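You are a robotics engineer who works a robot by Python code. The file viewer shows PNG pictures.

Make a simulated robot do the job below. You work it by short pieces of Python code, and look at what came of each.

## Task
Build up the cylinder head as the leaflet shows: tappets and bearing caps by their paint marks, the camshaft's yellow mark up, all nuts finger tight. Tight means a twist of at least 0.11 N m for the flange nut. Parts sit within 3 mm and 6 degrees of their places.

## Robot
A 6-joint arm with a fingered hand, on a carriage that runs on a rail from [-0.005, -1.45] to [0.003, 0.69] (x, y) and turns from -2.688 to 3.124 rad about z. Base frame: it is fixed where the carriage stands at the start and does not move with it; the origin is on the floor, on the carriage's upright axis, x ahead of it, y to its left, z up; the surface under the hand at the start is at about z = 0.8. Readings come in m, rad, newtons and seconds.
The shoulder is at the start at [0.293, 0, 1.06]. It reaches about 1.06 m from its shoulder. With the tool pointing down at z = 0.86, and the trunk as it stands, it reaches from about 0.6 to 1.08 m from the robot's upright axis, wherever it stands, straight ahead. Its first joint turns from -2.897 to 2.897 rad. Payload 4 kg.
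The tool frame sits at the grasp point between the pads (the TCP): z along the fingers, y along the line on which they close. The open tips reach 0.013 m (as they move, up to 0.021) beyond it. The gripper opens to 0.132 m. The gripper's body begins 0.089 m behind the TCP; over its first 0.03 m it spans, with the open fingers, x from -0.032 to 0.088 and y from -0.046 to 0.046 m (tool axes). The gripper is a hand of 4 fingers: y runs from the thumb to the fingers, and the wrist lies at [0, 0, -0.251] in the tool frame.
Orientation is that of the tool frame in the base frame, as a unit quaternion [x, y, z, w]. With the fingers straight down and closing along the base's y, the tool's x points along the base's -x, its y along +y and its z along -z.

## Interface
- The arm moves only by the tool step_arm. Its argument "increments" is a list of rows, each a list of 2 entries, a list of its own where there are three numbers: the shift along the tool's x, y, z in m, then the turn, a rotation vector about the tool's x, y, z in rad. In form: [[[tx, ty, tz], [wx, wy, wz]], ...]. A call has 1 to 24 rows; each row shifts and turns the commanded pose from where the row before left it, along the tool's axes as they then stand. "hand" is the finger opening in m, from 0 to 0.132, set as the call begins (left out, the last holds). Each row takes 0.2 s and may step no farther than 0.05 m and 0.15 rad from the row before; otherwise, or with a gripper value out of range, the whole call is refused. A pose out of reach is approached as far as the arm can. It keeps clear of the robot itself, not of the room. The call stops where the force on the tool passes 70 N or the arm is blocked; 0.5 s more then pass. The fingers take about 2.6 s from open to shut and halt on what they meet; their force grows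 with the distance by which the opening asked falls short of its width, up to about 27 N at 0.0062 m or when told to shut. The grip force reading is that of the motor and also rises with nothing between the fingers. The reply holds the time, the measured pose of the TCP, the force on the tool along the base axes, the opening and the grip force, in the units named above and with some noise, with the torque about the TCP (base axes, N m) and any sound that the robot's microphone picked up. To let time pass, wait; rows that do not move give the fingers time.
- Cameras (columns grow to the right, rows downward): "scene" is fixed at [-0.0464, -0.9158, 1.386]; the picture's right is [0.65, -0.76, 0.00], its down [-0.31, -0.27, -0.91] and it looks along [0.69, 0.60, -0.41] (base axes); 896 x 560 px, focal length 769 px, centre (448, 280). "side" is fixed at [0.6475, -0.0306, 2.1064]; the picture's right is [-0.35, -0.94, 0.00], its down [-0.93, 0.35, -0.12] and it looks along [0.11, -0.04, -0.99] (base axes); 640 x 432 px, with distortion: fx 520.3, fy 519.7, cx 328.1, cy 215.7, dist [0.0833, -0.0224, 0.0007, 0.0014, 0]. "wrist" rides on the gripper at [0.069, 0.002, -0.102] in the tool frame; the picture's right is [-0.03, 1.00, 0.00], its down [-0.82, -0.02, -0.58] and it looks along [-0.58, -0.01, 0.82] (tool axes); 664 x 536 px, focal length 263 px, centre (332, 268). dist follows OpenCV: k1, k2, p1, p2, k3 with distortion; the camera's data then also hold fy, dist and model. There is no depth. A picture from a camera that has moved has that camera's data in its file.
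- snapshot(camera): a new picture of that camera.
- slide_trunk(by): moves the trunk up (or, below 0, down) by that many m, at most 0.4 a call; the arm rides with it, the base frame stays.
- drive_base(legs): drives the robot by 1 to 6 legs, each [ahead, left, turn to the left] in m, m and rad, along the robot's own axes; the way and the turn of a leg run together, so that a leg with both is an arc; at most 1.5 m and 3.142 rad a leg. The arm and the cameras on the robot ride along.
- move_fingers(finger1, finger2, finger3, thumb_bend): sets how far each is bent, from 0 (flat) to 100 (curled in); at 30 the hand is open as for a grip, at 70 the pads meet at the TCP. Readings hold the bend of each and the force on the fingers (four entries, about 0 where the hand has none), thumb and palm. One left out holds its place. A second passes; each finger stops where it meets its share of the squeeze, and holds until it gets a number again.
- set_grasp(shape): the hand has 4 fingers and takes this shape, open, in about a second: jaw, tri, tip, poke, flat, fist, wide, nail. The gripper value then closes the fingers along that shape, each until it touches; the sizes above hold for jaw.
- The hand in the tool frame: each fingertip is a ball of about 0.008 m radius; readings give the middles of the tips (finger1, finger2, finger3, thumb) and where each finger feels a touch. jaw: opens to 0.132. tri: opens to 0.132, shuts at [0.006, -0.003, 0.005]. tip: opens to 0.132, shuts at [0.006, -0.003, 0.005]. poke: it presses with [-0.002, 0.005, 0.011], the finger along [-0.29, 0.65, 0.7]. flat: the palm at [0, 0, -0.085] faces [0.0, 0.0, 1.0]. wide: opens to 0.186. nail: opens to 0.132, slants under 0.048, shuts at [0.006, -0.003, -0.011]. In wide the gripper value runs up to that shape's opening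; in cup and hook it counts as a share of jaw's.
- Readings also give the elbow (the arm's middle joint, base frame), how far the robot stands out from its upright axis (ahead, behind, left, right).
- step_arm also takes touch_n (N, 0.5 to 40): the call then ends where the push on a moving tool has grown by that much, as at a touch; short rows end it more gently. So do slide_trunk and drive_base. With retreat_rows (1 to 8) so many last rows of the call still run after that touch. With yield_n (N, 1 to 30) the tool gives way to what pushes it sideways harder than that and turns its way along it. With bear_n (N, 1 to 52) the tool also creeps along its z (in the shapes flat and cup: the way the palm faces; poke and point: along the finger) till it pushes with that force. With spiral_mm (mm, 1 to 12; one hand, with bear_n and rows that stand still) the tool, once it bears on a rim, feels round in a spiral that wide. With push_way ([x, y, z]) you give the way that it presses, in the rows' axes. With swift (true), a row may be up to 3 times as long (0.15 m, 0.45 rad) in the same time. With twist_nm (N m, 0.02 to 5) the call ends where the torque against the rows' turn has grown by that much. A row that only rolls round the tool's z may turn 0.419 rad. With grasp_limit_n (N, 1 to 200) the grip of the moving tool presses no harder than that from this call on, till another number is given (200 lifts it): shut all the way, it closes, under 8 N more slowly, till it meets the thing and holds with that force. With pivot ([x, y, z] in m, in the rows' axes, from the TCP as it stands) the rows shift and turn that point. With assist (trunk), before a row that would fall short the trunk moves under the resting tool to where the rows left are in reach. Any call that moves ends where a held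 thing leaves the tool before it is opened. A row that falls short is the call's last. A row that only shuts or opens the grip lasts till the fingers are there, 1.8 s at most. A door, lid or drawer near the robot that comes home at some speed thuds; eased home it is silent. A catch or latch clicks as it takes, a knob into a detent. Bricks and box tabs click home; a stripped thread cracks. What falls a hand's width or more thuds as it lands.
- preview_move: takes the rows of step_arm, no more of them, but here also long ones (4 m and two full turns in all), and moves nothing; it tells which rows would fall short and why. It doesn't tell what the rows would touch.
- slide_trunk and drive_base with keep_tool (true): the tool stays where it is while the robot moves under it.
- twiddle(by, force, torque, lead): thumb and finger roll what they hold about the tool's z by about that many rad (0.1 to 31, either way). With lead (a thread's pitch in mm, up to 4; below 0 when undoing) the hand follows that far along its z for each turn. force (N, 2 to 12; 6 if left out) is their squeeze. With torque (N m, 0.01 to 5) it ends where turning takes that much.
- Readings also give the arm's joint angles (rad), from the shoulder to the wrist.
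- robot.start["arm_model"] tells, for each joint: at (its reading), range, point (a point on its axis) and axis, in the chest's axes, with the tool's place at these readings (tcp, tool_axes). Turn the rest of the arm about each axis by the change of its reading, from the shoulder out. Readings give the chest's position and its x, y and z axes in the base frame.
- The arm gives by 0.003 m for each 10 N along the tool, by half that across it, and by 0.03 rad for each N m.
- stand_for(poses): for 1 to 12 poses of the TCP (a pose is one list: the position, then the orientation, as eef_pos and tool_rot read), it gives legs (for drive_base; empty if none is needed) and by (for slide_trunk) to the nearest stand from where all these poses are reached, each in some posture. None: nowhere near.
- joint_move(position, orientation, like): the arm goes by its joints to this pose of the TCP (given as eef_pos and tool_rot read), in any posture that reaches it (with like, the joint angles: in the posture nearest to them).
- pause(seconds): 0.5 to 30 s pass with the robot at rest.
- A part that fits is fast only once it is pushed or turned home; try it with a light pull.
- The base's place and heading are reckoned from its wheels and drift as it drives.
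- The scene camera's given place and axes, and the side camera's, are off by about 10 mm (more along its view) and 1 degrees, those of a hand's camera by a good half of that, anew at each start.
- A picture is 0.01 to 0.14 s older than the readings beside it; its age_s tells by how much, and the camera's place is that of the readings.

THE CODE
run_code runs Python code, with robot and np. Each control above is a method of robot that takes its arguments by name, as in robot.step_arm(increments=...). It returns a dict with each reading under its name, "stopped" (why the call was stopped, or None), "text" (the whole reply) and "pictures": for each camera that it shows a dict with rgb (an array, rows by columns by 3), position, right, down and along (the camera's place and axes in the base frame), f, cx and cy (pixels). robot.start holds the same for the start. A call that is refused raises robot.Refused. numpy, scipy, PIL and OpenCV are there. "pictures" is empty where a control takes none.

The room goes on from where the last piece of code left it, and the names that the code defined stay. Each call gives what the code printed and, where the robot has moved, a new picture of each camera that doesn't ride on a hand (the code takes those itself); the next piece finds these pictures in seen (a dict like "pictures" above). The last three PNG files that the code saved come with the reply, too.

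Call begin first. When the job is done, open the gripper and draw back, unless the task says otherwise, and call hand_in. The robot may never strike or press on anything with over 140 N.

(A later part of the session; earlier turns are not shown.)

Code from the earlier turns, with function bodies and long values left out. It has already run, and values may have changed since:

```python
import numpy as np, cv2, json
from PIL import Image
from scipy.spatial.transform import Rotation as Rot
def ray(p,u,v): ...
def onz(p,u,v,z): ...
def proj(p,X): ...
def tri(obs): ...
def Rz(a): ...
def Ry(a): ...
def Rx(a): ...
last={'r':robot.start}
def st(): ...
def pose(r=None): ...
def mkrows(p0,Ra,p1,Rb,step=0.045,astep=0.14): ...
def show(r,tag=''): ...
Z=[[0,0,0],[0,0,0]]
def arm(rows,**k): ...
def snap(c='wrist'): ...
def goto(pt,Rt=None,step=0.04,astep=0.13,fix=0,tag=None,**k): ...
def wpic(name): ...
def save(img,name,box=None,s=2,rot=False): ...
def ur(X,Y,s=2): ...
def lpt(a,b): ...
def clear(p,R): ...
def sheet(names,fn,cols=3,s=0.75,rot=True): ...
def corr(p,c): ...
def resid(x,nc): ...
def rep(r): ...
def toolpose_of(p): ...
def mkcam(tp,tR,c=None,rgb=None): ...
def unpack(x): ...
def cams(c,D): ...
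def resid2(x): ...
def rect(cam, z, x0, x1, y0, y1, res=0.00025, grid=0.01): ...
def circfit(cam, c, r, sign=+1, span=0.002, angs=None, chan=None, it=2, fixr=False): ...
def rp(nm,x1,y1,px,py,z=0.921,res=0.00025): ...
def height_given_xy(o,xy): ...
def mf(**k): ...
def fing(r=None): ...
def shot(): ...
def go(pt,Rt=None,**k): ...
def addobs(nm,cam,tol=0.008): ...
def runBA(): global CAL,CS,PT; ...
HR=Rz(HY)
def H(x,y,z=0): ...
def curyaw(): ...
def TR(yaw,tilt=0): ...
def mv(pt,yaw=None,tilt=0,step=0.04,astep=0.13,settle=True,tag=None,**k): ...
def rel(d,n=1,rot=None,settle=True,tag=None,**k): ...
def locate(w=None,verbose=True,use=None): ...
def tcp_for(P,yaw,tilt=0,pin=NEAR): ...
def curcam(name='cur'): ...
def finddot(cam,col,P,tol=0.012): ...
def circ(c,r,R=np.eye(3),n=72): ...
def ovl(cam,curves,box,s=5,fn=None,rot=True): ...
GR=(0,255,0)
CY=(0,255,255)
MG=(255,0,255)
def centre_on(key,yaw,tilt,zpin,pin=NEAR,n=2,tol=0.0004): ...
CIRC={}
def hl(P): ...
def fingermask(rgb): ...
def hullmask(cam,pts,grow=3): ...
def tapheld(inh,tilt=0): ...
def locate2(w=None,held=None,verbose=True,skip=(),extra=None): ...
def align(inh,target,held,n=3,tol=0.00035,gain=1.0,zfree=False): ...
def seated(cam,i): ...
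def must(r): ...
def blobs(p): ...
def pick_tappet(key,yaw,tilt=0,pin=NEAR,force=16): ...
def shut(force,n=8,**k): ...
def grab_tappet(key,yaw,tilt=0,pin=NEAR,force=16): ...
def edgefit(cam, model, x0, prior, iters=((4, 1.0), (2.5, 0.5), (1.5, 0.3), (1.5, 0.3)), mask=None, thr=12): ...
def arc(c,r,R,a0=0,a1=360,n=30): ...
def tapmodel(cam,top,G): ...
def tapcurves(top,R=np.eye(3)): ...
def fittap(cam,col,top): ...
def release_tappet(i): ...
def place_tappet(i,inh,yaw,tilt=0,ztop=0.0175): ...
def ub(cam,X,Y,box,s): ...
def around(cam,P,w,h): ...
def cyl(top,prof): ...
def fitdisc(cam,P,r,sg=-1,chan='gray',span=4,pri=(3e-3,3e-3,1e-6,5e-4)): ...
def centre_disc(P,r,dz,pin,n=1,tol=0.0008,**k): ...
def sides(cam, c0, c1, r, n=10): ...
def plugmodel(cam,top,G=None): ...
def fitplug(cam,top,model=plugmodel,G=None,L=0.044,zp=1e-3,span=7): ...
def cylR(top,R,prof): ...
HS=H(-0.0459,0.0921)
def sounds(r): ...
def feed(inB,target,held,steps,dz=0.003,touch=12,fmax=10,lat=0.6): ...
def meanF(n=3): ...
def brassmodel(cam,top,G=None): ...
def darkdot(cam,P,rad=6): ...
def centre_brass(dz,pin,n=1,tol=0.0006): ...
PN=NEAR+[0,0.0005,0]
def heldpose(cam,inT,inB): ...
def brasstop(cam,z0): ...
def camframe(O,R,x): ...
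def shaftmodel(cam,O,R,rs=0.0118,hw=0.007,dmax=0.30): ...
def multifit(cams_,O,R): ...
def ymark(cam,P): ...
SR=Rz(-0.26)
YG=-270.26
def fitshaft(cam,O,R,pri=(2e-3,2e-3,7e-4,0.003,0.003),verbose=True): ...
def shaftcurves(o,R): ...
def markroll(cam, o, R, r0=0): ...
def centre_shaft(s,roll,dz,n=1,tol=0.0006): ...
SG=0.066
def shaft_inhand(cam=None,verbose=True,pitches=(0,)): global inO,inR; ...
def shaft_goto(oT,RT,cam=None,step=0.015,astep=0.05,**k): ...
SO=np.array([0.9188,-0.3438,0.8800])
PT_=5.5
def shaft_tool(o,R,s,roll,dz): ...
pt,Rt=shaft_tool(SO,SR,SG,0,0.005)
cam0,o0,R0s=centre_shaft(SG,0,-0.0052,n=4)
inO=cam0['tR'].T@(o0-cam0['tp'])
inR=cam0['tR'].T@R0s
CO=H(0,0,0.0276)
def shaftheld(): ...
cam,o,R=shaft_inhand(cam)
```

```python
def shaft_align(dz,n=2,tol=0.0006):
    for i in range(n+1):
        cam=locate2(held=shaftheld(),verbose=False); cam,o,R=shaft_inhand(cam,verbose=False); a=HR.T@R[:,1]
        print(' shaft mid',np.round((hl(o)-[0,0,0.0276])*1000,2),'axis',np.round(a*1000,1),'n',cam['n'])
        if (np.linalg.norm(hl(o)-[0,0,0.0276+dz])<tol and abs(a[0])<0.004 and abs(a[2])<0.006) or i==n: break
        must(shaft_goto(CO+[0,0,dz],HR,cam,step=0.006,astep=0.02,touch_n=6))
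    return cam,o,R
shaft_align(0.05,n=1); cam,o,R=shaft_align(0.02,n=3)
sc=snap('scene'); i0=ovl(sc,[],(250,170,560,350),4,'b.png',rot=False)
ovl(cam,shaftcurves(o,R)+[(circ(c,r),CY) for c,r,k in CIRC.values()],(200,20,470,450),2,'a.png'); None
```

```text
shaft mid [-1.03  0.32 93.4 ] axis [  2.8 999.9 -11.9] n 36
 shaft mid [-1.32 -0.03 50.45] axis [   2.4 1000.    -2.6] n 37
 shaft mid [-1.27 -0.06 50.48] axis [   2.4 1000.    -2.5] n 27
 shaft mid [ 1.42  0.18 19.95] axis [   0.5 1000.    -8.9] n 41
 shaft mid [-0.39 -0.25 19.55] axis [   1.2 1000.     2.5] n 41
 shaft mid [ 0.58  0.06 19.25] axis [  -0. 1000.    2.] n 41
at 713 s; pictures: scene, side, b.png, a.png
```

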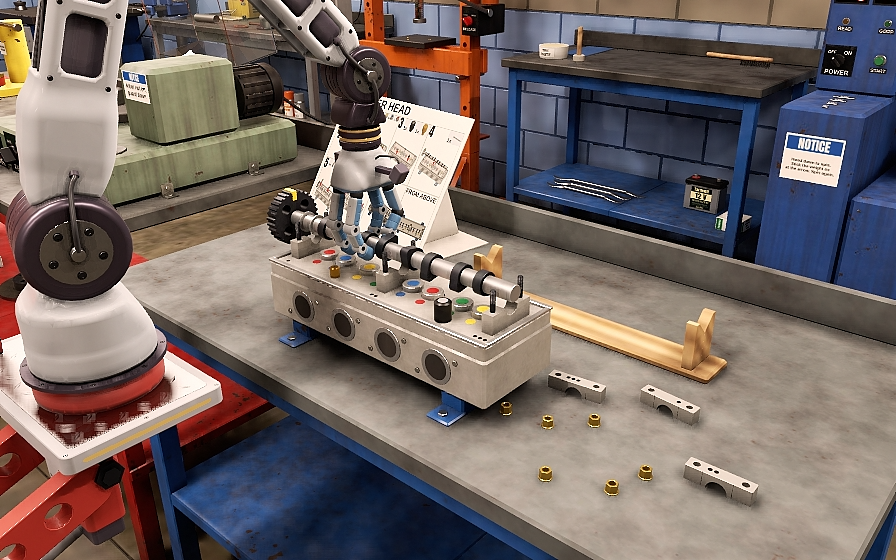

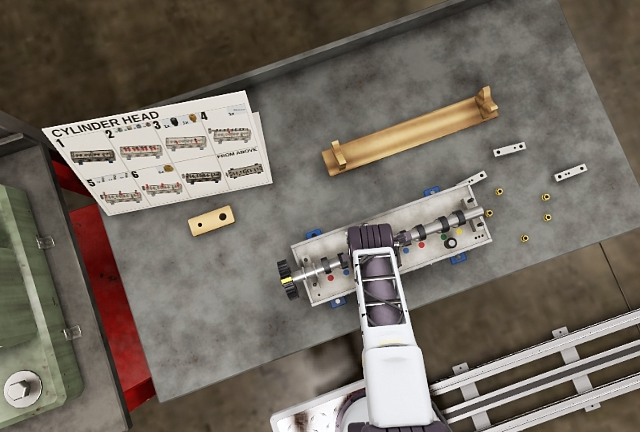

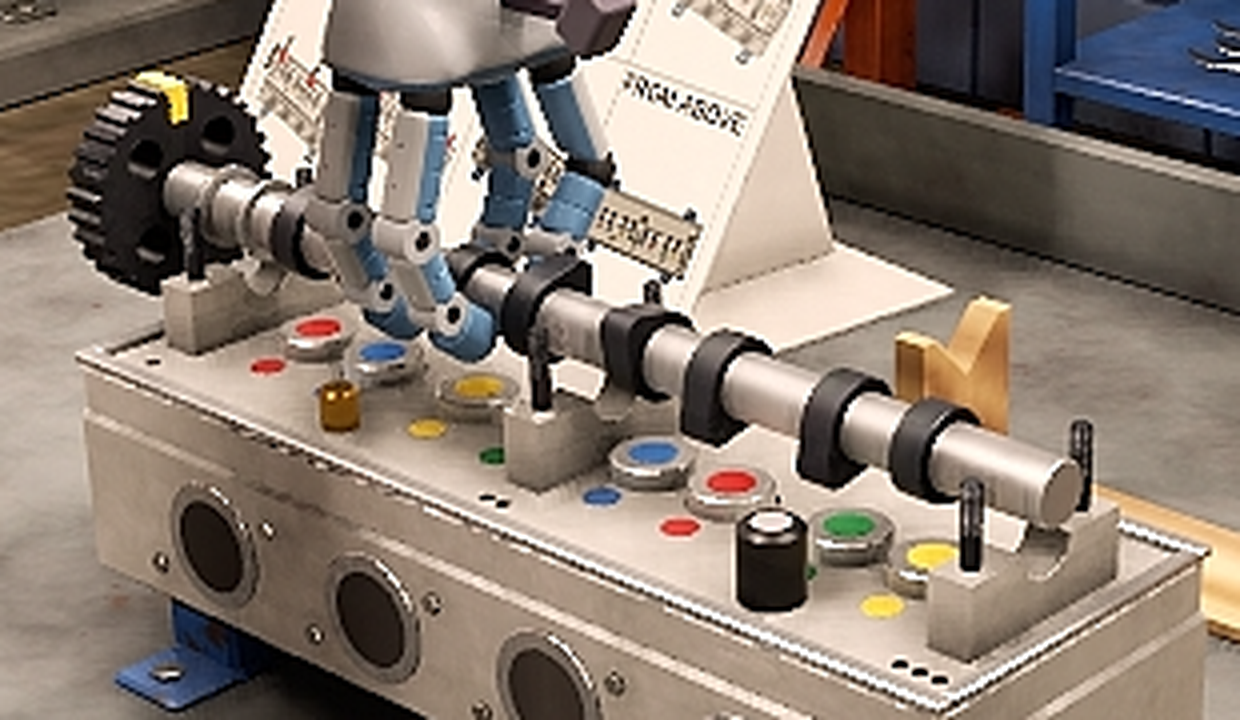

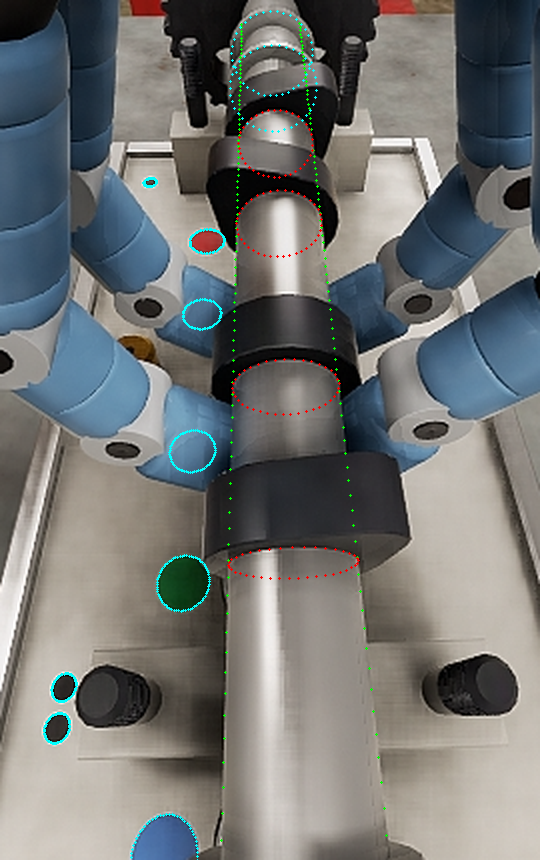

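```python
for i in range(12):
    r=rel([0,0,-0.0028],settle=False); F=meanF(3); sn=sounds(r); T=last['r']['torque']
    cam=locate2(held=shaftheld(),verbose=False); cam,o,R=shaft_inhand(cam,verbose=False); e=(hl(o)-[0,0,0.0276])
    print(np.round(e*1000,2),np.round(HR.T@R[:,1]*1000,1),F,T,sn,last['r']['finger forces'])
    if F[2]>-2: break
    if np.linalg.norm(e[:2])>0.0008 and e[2]>0.003: rel([-e[0]*0.7,-e[1]*0.7,0],settle=False)
sc=snap('scene'); i0=ovl(sc,[],(250,170,560,350),4,'b.png',rot=False)
```

```text
[ 0.82 -0.15 17.19] [   0.1 1000.     1.7] [  0.25   0.16 -16.64] [-0.22, 0.0, 0.01] [] [21.0, 21.9, 21.8, 0.1, 20.8, 0.0]
[-1.   0.4 13.6] [   0.9 1000.     2.4] [  0.07  -0.11 -16.61] [-0.22, 0.0, 0.01] [] [20.8, 22.0, 21.8, 0.0, 20.7, 0.0]
[ 0.24 -0.63 11.42] [   0.2 1000.     1.2] [  0.14   0.05 -16.63] [-0.25, -0.04, 0.03] [] [20.8, 21.9, 21.8, 0.0, 20.7, 0.0]
[-0.25  0.3   8.69] [   0.1 1000.     0.6] [  0.16   0.4  -16.64] [-0.21, 0.02, -0.01] [] [20.7, 21.8, 21.7, 0.0, 20.7, 0.0]
[0.19 0.07 6.27] [   0.3 1000.     0.1] [ -0.12  -0.22 -16.72] [-0.21, 0.0, 0.0] [] [20.9, 21.9, 21.9, 0.0, 20.7, 0.0]
[0.23 0.22 3.34] [   0.4 1000.     0.2] [ -0.22  -0.3  -16.88] [-0.24, -0.01, 0.02] [] [20.8, 22.0, 21.8, 0.0, 20.7, 0.0]
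[0.43 0.12 0.83] [  -0.5 1000.    -0.4] [ -1.2    0.28 -16.22] [-0.22, 0.02, -0.01] [] [21.0, 22.2, 21.3, 0.0, 20.6, 0.0]
[0.23 0.12 0.35] [  -0.3 1000.     0.8] [-2.98  0.43 -9.82] [-0.17, 0.02, -0.03] [] [21.3, 21.7, 20.4, 0.0, 20.4, 0.0]
[ 0.17 -0.02  0.34] [   1.5 1000.     1.1] [ 0.65 -1.81 -3.01] [-0.12, 0.05, 0.01] [] [20.2, 20.9, 21.2, 0.1, 20.2, 0.0]
[1.34 0.79 3.6 ] [ -5.3 999.9 -14.5] [ 0.19 -1.07 -5.3 ] [0.0, -0.05, -0.01] [] [7.9, 0.4, 0.8, 0.0, 0.1, 0.1]
 t 727.3 p [ 0.6682 -0.1148  0.9401] rpy [ 0.16  1.14 89.35] F [1.2, 0.3, 0.1] T [0.04, -0.02, 0.01] w 0.0147 g 0.0 stop stopped in row 1: the held thing left the tool; the commanded pose is now the measured one
[0.22 0.54 0.35] [   0.1 1000.     0.2] [-0.11 -0.03 -0.05] [-0.01, -0.05, 0.02] [] [0.0, 0.0, 0.0, 0.0, 0.3, 0.0]
at 729 s; pictures: scene, side, b.png
```

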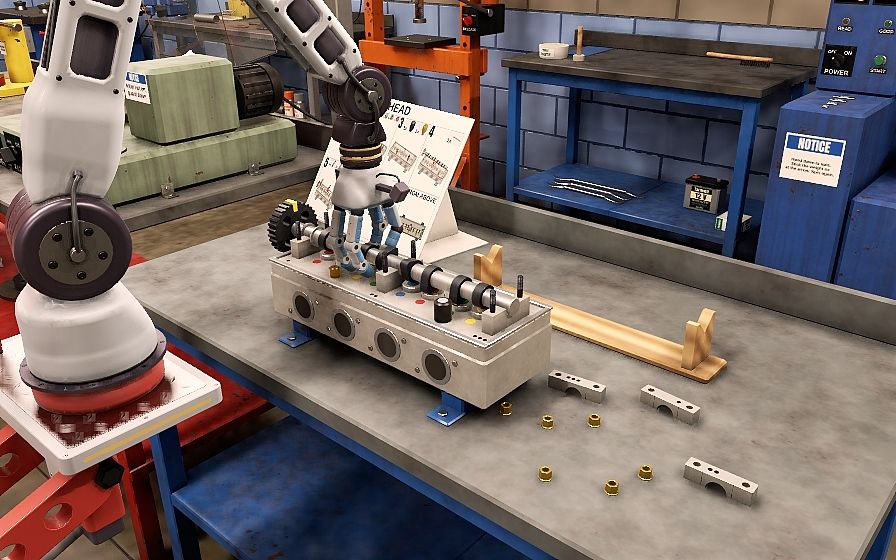

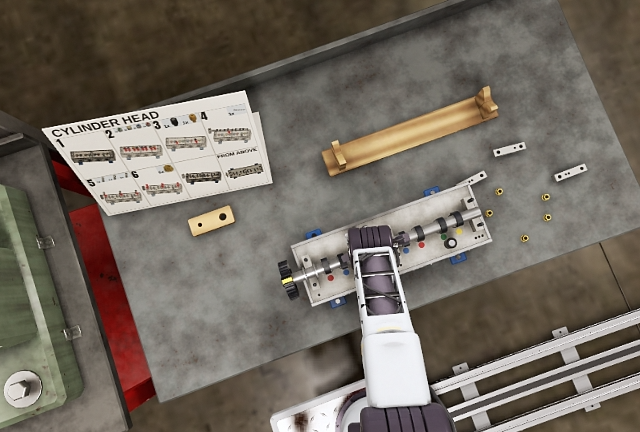

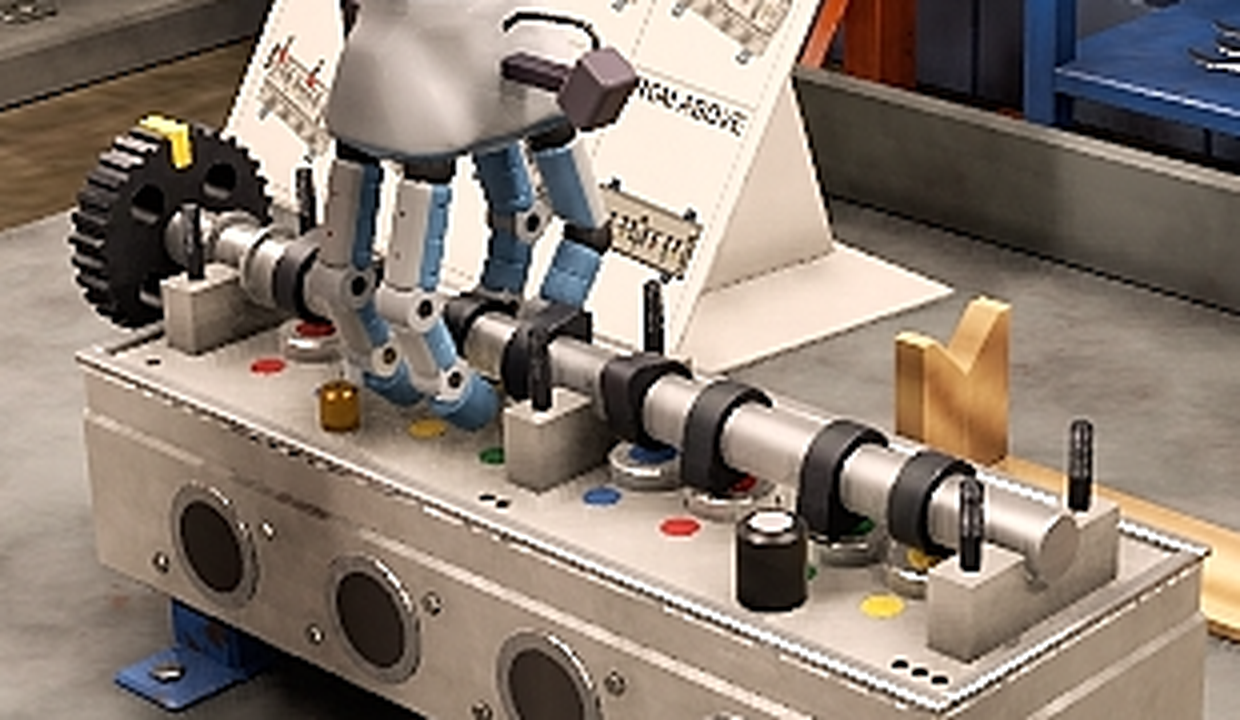

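```python
arm([Z,Z],hand=0.028); print(meanF(),last['r']['finger forces'])
must(rel([0,0,0.008],n=3,touch_n=3)); arm([Z,Z],hand=0.038); print(last['r']['finger forces']); must(rel([0,0,0.03],n=4,touch_n=3)); must(rel([0,0,0.035],n=1))
must(mv(H(0,0.10,0.10),YG,hand=0.10))
def shaft_check():
    cam=locate2(verbose=False); o,R=fitshaft(cam,CO,HR,pri=(2e-3,2e-3,1e-3,0.003,0.003),verbose=False); print('shaft',np.round((hl(o)-[0,0,0.0276])*1000,2),np.round(HR.T@R[:,1]*1000,1),markroll(cam,CO+[0,hl(o)[1],0],HR),cam['n']); return cam
cam=shaft_check(); i0=ovl(cam,shaftcurves(CO,HR),(230,100,440,400),3)
must(mv(H(0.03,0.195,0.125),-180)); cam=locate2(); i1=ovl(cam,[],(230,100,440,400),3); KG=cam
print('mark',hl(onz(*ymark(cam,H(0,0.246,0.0726)),H(0,0,0.0726)[2]))*1000)
Image.fromarray(np.hstack([i0,i1])).save('a.png')
```

```text
[ 0.41  0.3  -0.43] [0.0, 0.0, 0.0, 0.0, 0.0, 0.0]
[0.1, 0.0, 0.1, 0.1, 0.0, 0.1]
shaft [0.16 0.57 0.52] [  -0.4 1000.     0.4] [(np.float64(-0.1), 162), (np.float64(0.1), 168), (np.float64(0.1), 172)] 77
 loc2 n 2 of 7 med 0.89 d [-0.4442 -0.0656  0.2003 -0.0684  0.2008 -0.0652] tp [0.7011 0.0112 1.0449]
mark [  2.2943 244.7542  72.6   ]
at 739 s; pictures: scene, side, a.png
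```

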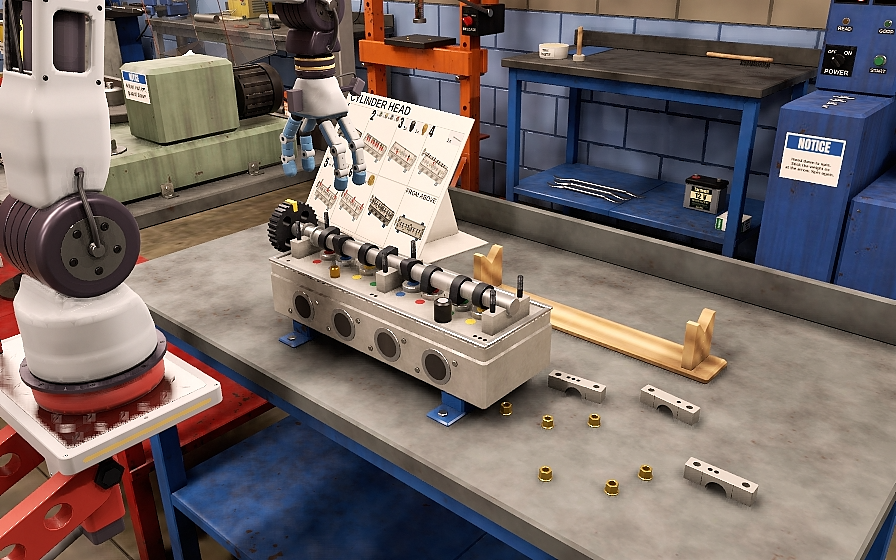

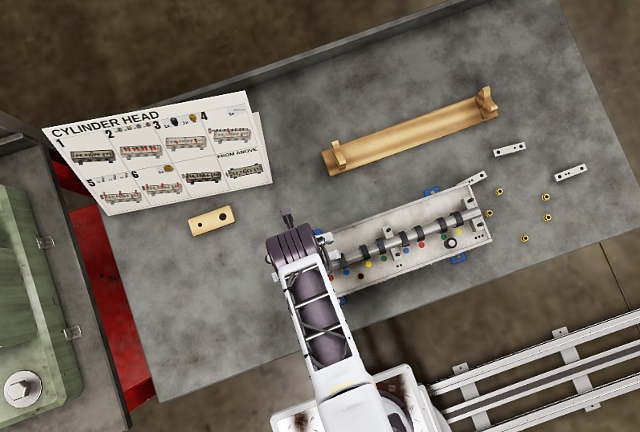

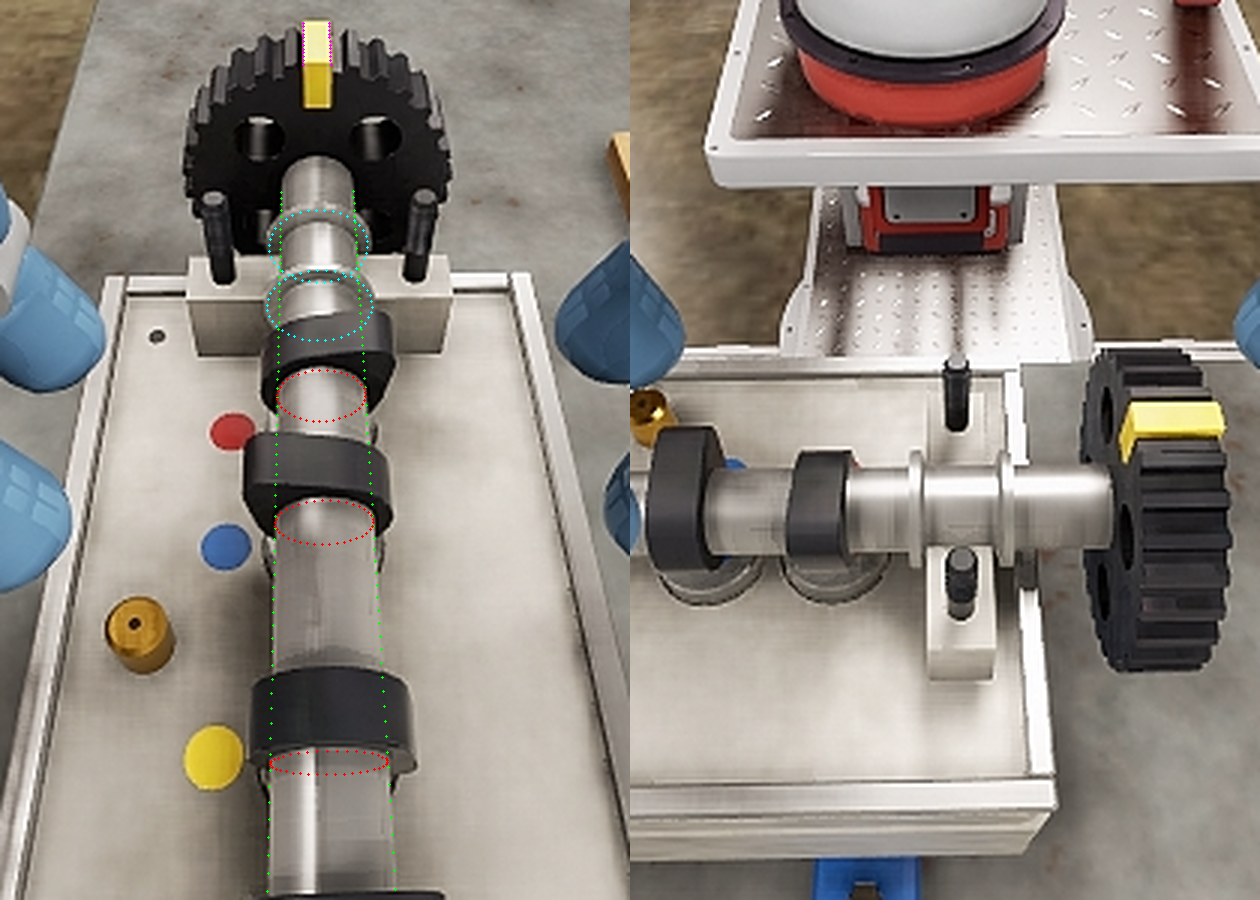

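```python
must(mv([0.70,-0.30,1.06],-200,hand=0.13))
NV=[]
for p,yw in [([0.70,-0.50,1.0],-270),([0.70,-0.52,0.91],-270),([0.64,-0.53,0.90],-240),([0.70,-0.56,0.91],-180),([0.70,-0.56,0.91],-90),([0.66,-0.55,0.90],0)]:
    r=must(mv(p,yw)); show(r); NV.append(curcam())
sheet([k['rgb'] for k in NV],'a.png',s=0.8)
```

```text
t 744.1 p [ 0.6961 -0.499   0.9986] rpy [ 0.49 -0.16 89.68] F [-0.4, 0.3, 0.2] T [0.03, 0.01, 0.02] w 0.1308 g 0.1 stop None
 t 745.1 p [ 0.7019 -0.5196  0.9089] rpy [-0.08  0.08 90.49] F [-0.2, -0.5, 0.4] T [0.0, 0.01, 0.02] w 0.1308 g 0.1 stop None
 t 746.5 p [ 0.6407 -0.5305  0.9044] rpy [ -0.33   0.34 119.9 ] F [0.1, -0.1, 0.5] T [0.0, 0.0, 0.02] w 0.1308 g 0.0 stop None
 t 748.7 p [ 0.6992 -0.561   0.9071] rpy [ -0.11  -0.34 179.77] F [0.2, 0.5, 1.0] T [0.0, 0.03, 0.01] w 0.1308 g 0.1 stop None
 t 751.6 p [ 0.7015 -0.5598  0.9096] rpy [  0.08  -0.24 -89.68] F [0.2, 0.3, -0.1] T [0.04, -0.01, -0.03] w 0.1308 g 0.0 stop None
 t 754.6 p [ 0.6594 -0.549   0.9004] rpy [ 0.34 -0.11 -0.11] F [-0.7, -0.4, 0.5] T [-0.01, 0.03, 0.02] w 0.1308 g 0.1 stop None
at 755 s; pictures: scene, side, a.png
```

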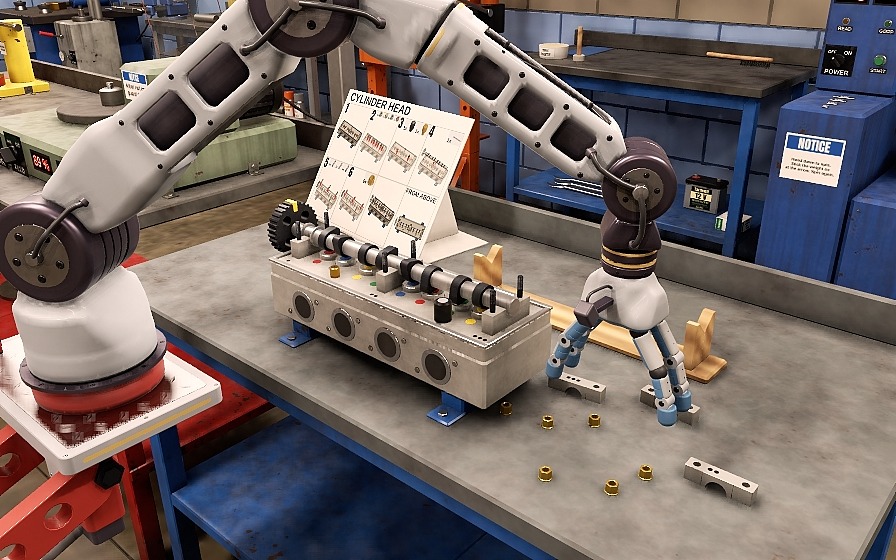

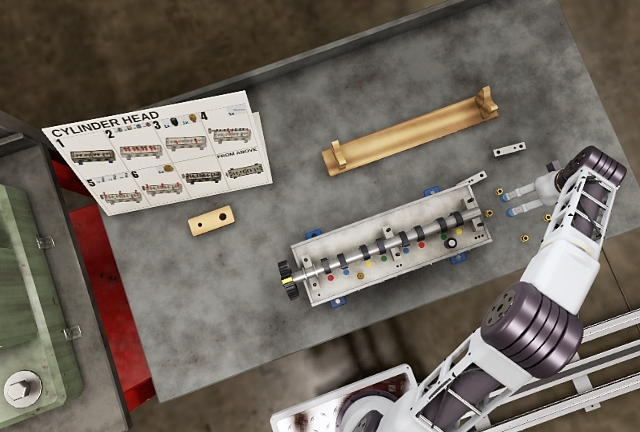

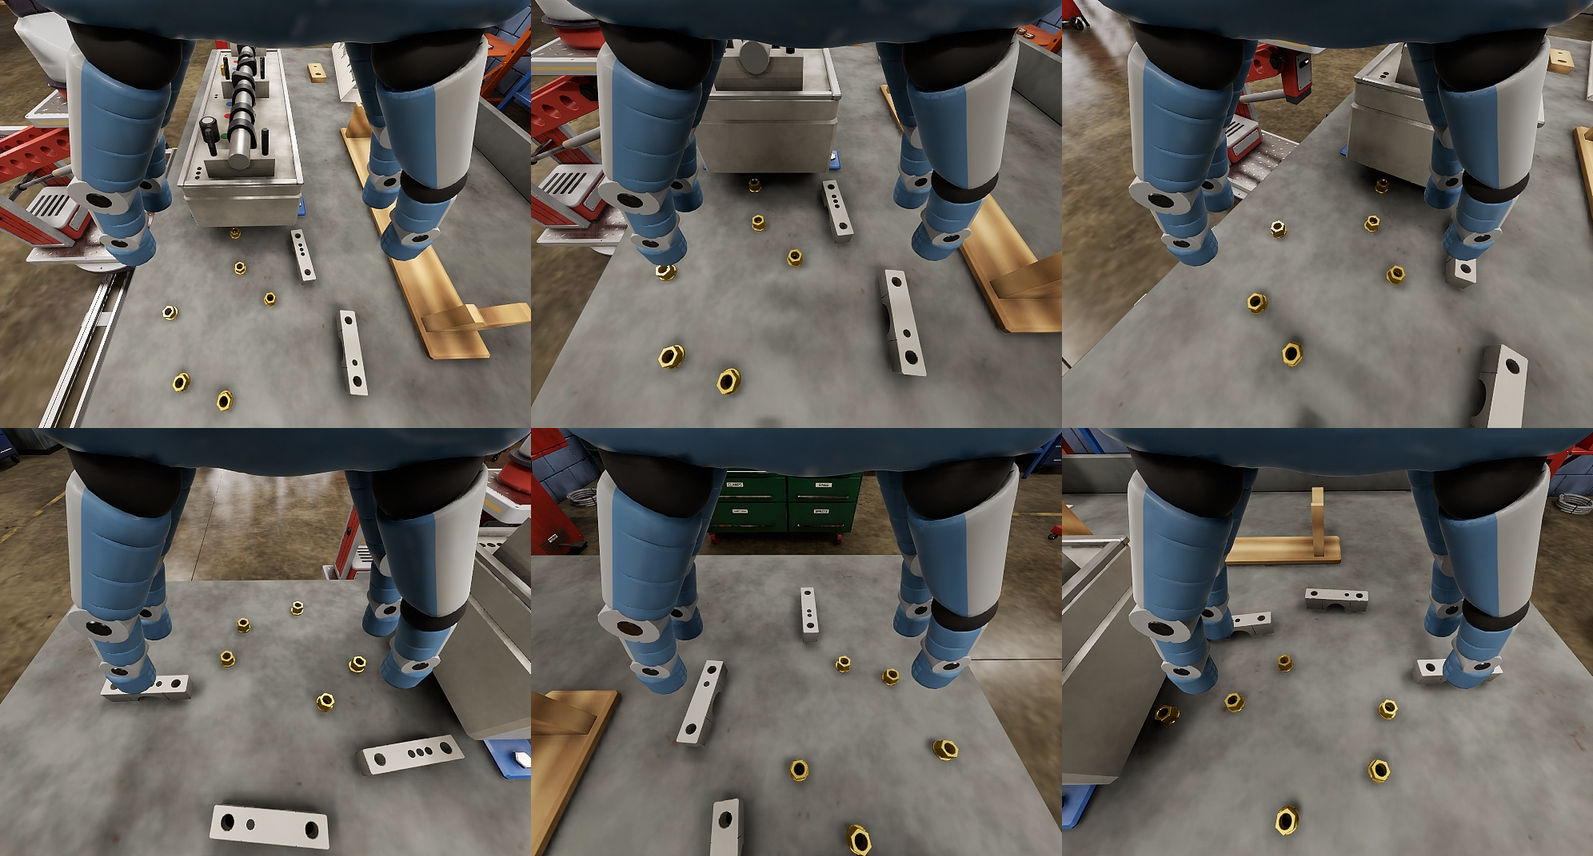

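```python
Image.fromarray(np.vstack([rect(NV[k],0.82,0.56,0.81,-0.70,-0.37,res=0.00033,grid=0.02) for k in (1,3)])).save('a.png')
```

```text
at 755 s; pictures: a.png
```

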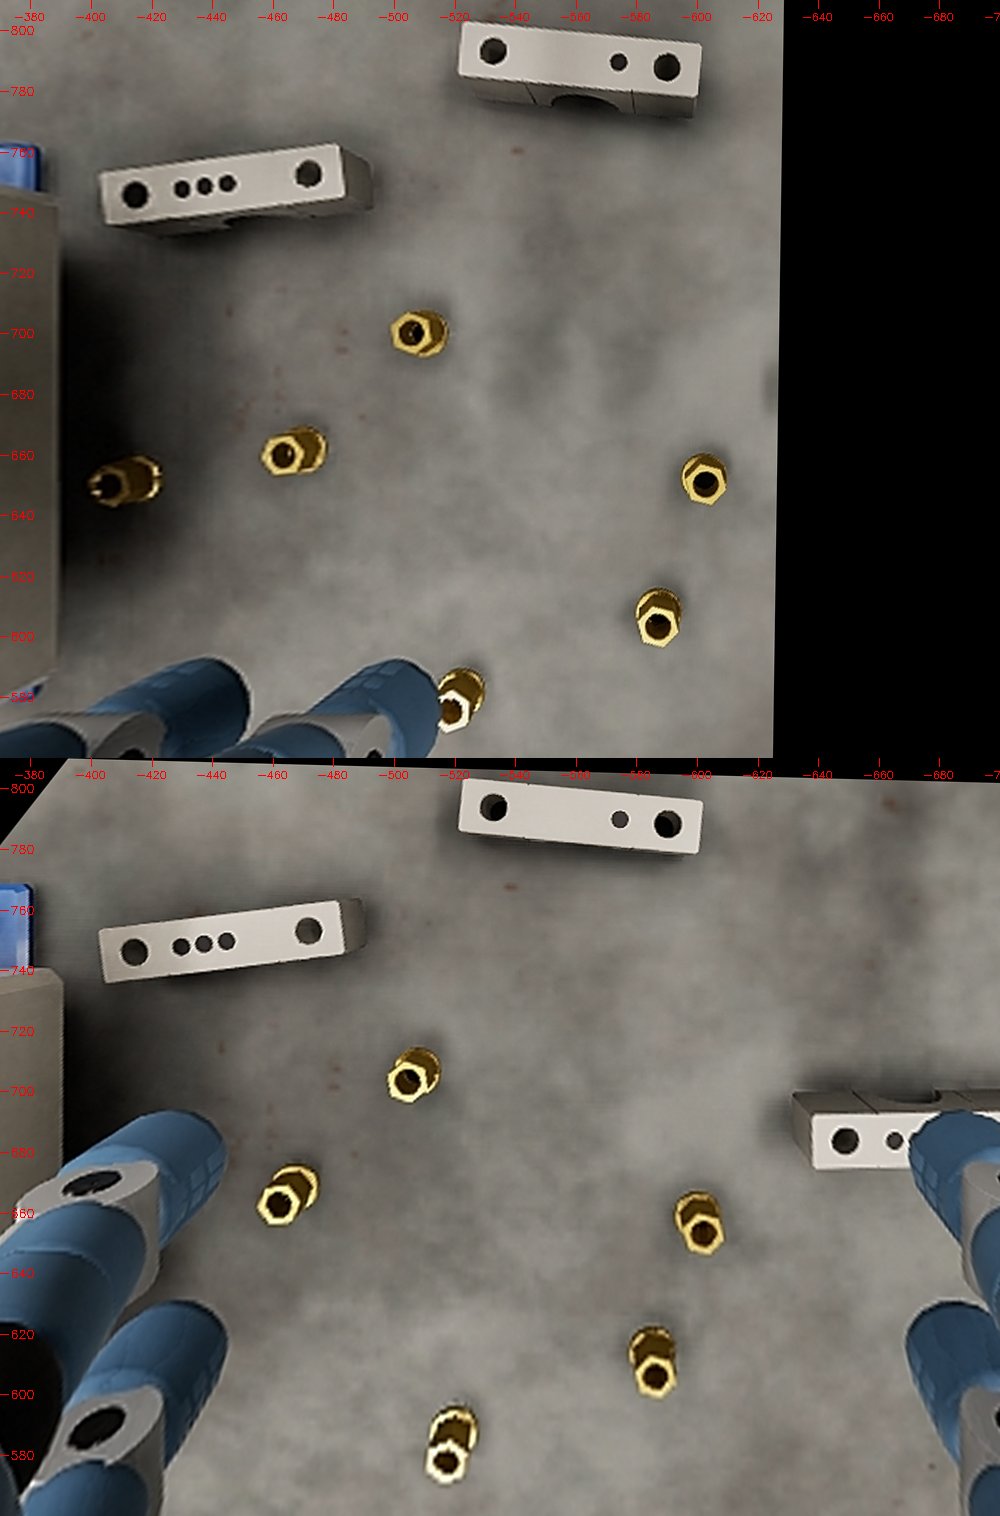

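```python
CDOT={1:[0.013],2:[0.013,0.0055],3:[0.013,0.0055,-0.002]}
def seg(a,b,o,n): 
    P=a+np.linspace(0,1,n)[:,None]*(b-a); return P,np.tile(o,(n,1)),np.tile((b-a)/np.linalg.norm(b-a),(n,1))
def capframe(O,R,x): return O+x[:3],R@Rot.from_rotvec(x[3:6]).as_matrix()
def capmodel(cam,O,R,k,edges=True):
    gray=cam['rgb'].astype(float).mean(2)
    def model(x):
        o,Rr=capframe(O,R,x); rh,d0,hx,hy=x[6:] if len(x)>6 else CG
        M=[(*arc(o+Rr[:,0]*s*0.029,rh,Rr,n=20),gray,1) for s in(1,-1)]+[(*arc(o+Rr[:,0]*(d+d0),0.00285,Rr,n=12),gray,1) for d in CDOT[k]]
        if edges:
            for s in(1,-1):
                M.append((*seg(o+Rr@[-0.036,s*hy,0],o+Rr@[0.036,s*hy,0],s*Rr[:,1],14),gray,0))
                M.append((*seg(o+Rr@[s*hx,-0.006,0],o+Rr@[s*hx,0.006,0],s*Rr[:,0],4),gray,-1))
        return M
    return model
CG=np.array([0.0045,0,0.040,0.009])
CAP={1:(np.array([0.7905,-0.5615,0.82]),Rz(-95.5)),2:(np.array([0.6835,-0.678,0.82]),Rz(90)),3:(np.array([0.7493,-0.4428,0.82]),Rz(97))}
for k,vs in ((1,(0,1,3,4,5)),(2,(4,)),(3,(0,1,3))):
    ob=[]
    for v in vs:
        cam=NV[v]; x,q=edgefit(cam,capmodel(cam,*CAP[k],k),[0,0,0,0,0,0,*CG],[2e-3,2e-3,1e-5,1e-5,1e-5,0.03,5e-4,1e-3,5e-4,5e-4],mask=fingermask(cam['rgb'])); print(k,v,np.round(x*1000,2),q)
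        ob.append((cam,*proj(cam,CAP[k][0]+x[:3])[0]))
    if len(ob)>1: print(tri(ob))
def reach(pt,Rt):
    p,R=pose(); t=robot.preview_move(increments=mkrows(p,R,np.array(pt),Rt,step=0.3,astep=0.6))['text']; return t.split('\n')[0][:300]
print(reach(tcp_for([0.7905,-0.5615,0.813],-5.5),TR(-5.5)))
print(reach(tcp_for([0.6835,-0.678,0.813],-179),TR(-179)))
print(reach(tcp_for([0.6835,-0.678,0.813],0,-8),TR(0,-8)))
```

```text
1 0 [ 0.74  1.44 -0.   -0.   -0.    0.6   4.42 -0.04 39.85  8.99] (86, 88, 0.13)
1 1 [ 0.07  0.33 -0.   -0.   -0.    3.12  4.44 -0.04 39.8   8.91] (73, 88, 0.18)
1 3 [ 0.54 -0.   -0.   -0.   -0.    0.58  4.51  0.02 39.85  8.92] (84, 88, 0.13)
1 4 [ 1.34 -0.4   0.   -0.   -0.    0.92  4.48  0.14 39.89  8.97] (85, 88, 0.13)
1 5 [ 1.34 -0.07 -0.    0.   -0.    3.28  4.35  0.06 39.95  9.1 ] (87, 88, 0.12)
[ 0.7908 -0.5612  0.8211]
2 4 [ 1.25 -0.13 -0.    0.   -0.   13.85  4.31 -0.41 39.84  8.97] (100, 100, 0.12)
3 0 [ 0.64  1.12 -0.    0.    0.   -2.88  4.43  0.17 39.94  8.99] (112, 112, 0.12)
3 1 [-0.04 -0.36 -0.    0.    0.   -0.83  4.35  0.26 39.86  8.92] (111, 112, 0.13)
3 3 [ 0.18 -0.17 -0.   -0.    0.    0.38  4.46  0.36 39.95  8.96] (112, 112, 0.12)
[ 0.7497 -0.4417  0.8187]
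every row is in reach
every row is in reach
every row is in reach
at 755 s; pictures: scene, side
```

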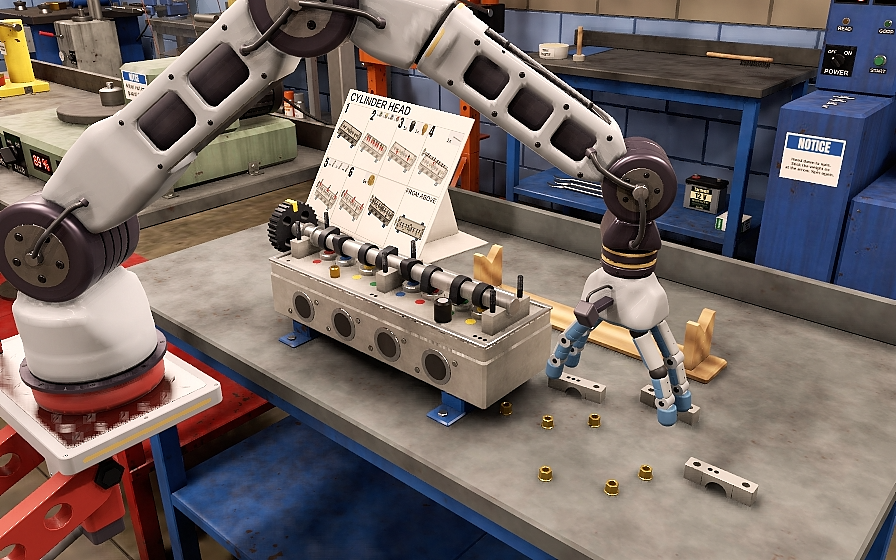

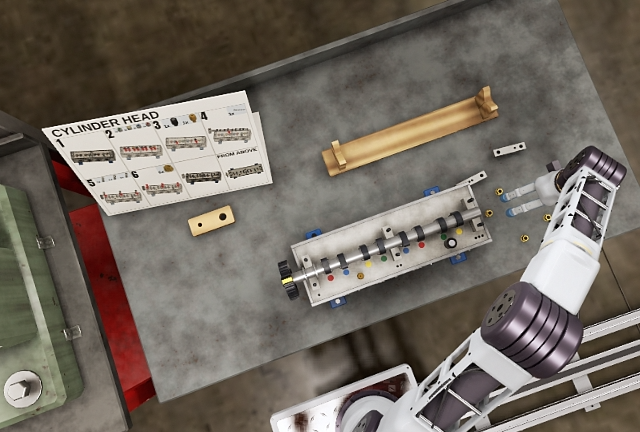

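```python
CG=np.array([0.00445,0,0.0399,0.00897]); CDOT={1:[0.013],2:[0.0126,0.0051],3:[0.0133,0.0058,-0.0017]}
TY={1:0.195,2:0.0,3:-0.195}; ZTW=0.0276; ZST=0.0574
STUDS={(k,s):H(s*0.029,TY[k],ZST) for k in TY for s in (-1,1)}
CAPON={}; NUTON=set()
def headfeat(cam):
    g=cam['rgb'].astype(float); gray=g.mean(2); sat=g.max(2)-g.min(2); M=[]; cp=cam['position']
    for k,(c,r,kind) in CIRC.items():
        if np.linalg.norm(c-cp)<0.28: M.append((*arc(c,r,np.eye(3),n=14),*{'dark':(gray,1),'light':(gray,-1),'sat':(sat,-1)}[kind]))
    for (k,s),T in STUDS.items():
        if np.linalg.norm(T-cp)>0.28 or (k,s) in NUTON: continue
        lo=0.008 if k in CAPON else 0.027
        M+=[(*q,gray,1) for q in sides(cam,T-[0,0,lo],T-[0,0,0.003],0.004,4 if k in CAPON else 8)]
    for k in TY:
        if np.linalg.norm(H(0,TY[k],ZTW)-cp)>0.25: continue
        if k in CAPON: M+=capmodel(cam,*CAPON[k],k)(np.zeros(6))[2:]
        else:
            for sx in(1,-1):
                M.append((*seg(H(sx*0.040,TY[k]-0.007,ZTW),H(sx*0.040,TY[k]+0.007,ZTW),HR[:,0]*sx,5),gray,0))
                for sy in(1,-1): M.append((*seg(H(sx*0.020,TY[k]+sy*0.009,ZTW),H(sx*0.038,TY[k]+sy*0.009,ZTW),HR[:,1]*sy,5),gray,0))
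    return M
def locate3(held=None,verbose=False,shaft=True,w=None):
    w=w or wpic('cur'); tp,tR=toolpose_of(w); cam=mkcam(tp,tR,rgb=w['rgb']); mask=fingermask(w['rgb'])
    if held is not None: mask|=hullmask(cam,held@tR.T+tp)
    M0=headfeat(cam)
    if shaft: M0+=shaftmodel(cam,CO+[0,0.0005,0.0004],HR,0.01195,dmax=0.2)(np.zeros(5))
    M0=[m for m in M0 if ((m[0]-cam['position'])@cam['along']).min()>0.03]
    def model(x):
        Ri=Rot.from_rotvec(x[3:]).as_matrix(); return [((P-tp-x[:3])@Ri+tp,O,T,img,sg) for P,O,T,img,sg in M0]
    x,q=edgefit(cam,model,np.zeros(6),[7e-4]*3+[0.0012]*3,mask=mask,iters=((4,1.5),(2.5,0.8),(1.5,0.4),(1.5,0.3)),thr=14)
    cam=mkcam(tp+x[:3],Rot.from_rotvec(x[3:]).as_matrix()@tR,rgb=w['rgb']); cam['n']=q; cam['M']=M0
    if verbose: print(' loc3',np.round(x*1000,2),q)
    return cam
def fitcap(cam,O,R,k,pri=(2e-3,2e-3,1e-5,1e-5,1e-5,0.03),span=4):
    x,q=edgefit(cam,capmodel(cam,O,R,k),np.zeros(6),list(pri),mask=fingermask(cam['rgb']),iters=((span,1.5),(2.5,0.6),(1.5,0.3),(1.5,0.3))); return (*capframe(O,R,x),q)
def capcurves(o,R,k):
    box=np.array([o+R@[x,y,0] for x in np.arange(-0.04,0.0401,0.002) for y in(-0.009,0.009)]); return [(circ(o+R[:,0]*s*0.029,0.00445,R,24),GR) for s in(1,-1)]+[(box,CY),(box-R[:,2]*0.02,MG)]
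def capyaw(R): return np.degrees(np.arctan2(R[1,0],R[0,0]))
CTILT=-8
def centre_cap(k,yaw,dz,n=1,tol=0.0006):
    for i in range(n+1):
        cam=curcam(); o,R,q=fitcap(cam,*CAP[k],k); e=o+[0,0,dz]-(cam['tp']+cam['tR']@PN)
        ey=(capyaw(R)-np.degrees(np.arctan2(cam['tR'][1,1],cam['tR'][0,1]))+90)%180-90; print(' err',np.round(e*1000,2),round(ey,2),q)
        if q[0]<45: raise RuntimeError('cap fit')
        if (np.linalg.norm(e)<tol and abs(ey)<0.5) or i==n: break
        rel(e*0.9,rot=[0,0,np.radians(ey)*(abs(ey)>0.3)])
    return cam,o,R
def pick_cap(k,yaw):
    o=CAP[k][0]
    must(mv(tcp_for(o+[0,0,0.08],yaw,CTILT),yaw,CTILT,hand=0.096)); must(mv(tcp_for(o+[0,0,0.025],yaw,CTILT),yaw,CTILT,touch_n=4))
    centre_cap(k,yaw,0.02); must(rel([0,0,-0.02],n=4,touch_n=3)); centre_cap(k,yaw,0.0)
    must(rel([0,0,-0.0065],n=2,touch_n=3)); cam0,o,R=centre_cap(k,yaw,-0.007,n=2)
    arm([Z,Z],hand=0.083); arm([Z,Z],hand=0.073); print(meanF(),last['r']['finger forces'],last['r'].get('touch'))
    cam=curcam(); O1=cam['tp']+cam['tR']@cam0['tR'].T@(o-cam0['tp']); R1=cam['tR']@cam0['tR'].T@R
    must(rel([0,0,0.02],n=3)); cam=curcam()
    o1,R1,q=fitcap(cam,cam['tp']+cam['tR']@cam0['tR'].T@(o-cam0['tp']),cam['tR']@cam0['tR'].T@R,k,pri=(2e-3,2e-3,4e-4,0.02,0.02,0.03))
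    print(' in hand',np.round(cam['tR'].T@(o1-cam['tp'])*1000,2),'rpy',np.round(Rot.from_matrix(R1).as_euler('xyz',degrees=True),2),q)
    return cam,o1,R1
CAP={1:(np.array([0.7910,-0.5613,0.8198]),Rz(-95.4)),2:(np.array([0.6845,-0.678,0.8198]),Rz(90.8)),3:(np.array([0.7495,-0.4426,0.8198]),Rz(97))}
cam,o,R=pick_cap(1,-5.4); inO=cam['tR'].T@(o-cam['tp']); inR=cam['tR'].T@R
ovl(cam,capcurves(o,R,1),(190,150,470,310),4,'a.png'); None
```

```text
err [ 2.19 -0.75 -1.04] -0.06 (75, 87, 0.13)
 err [ 0.08  0.22 -1.79] 0.03 (74, 88, 0.13)
 err [-0.14 -0.13 -0.57] 0.04 (57, 85, 0.25)
 err [ 0.58  0.02 -0.51] -0.04 (70, 88, 0.24)
 err [-0.08 -0.02 -1.  ] 0.04 (56, 86, 0.26)
 err [ 0.11  0.03 -0.37] 0.04 (63, 88, 0.24)
[ 0.07 -0.03  0.15] [7.4, 0.0, 0.0, 0.1, 7.4, 0.1] [[0.0178, 0.0401, 0.0045], None, None, [0.0182, -0.0399, 0.005]]
 in hand [16.73  0.39 -1.09] rpy [ -0.14   0.01 -95.22] (58, 81, 0.22)
at 768 s; pictures: scene, side, a.png
```

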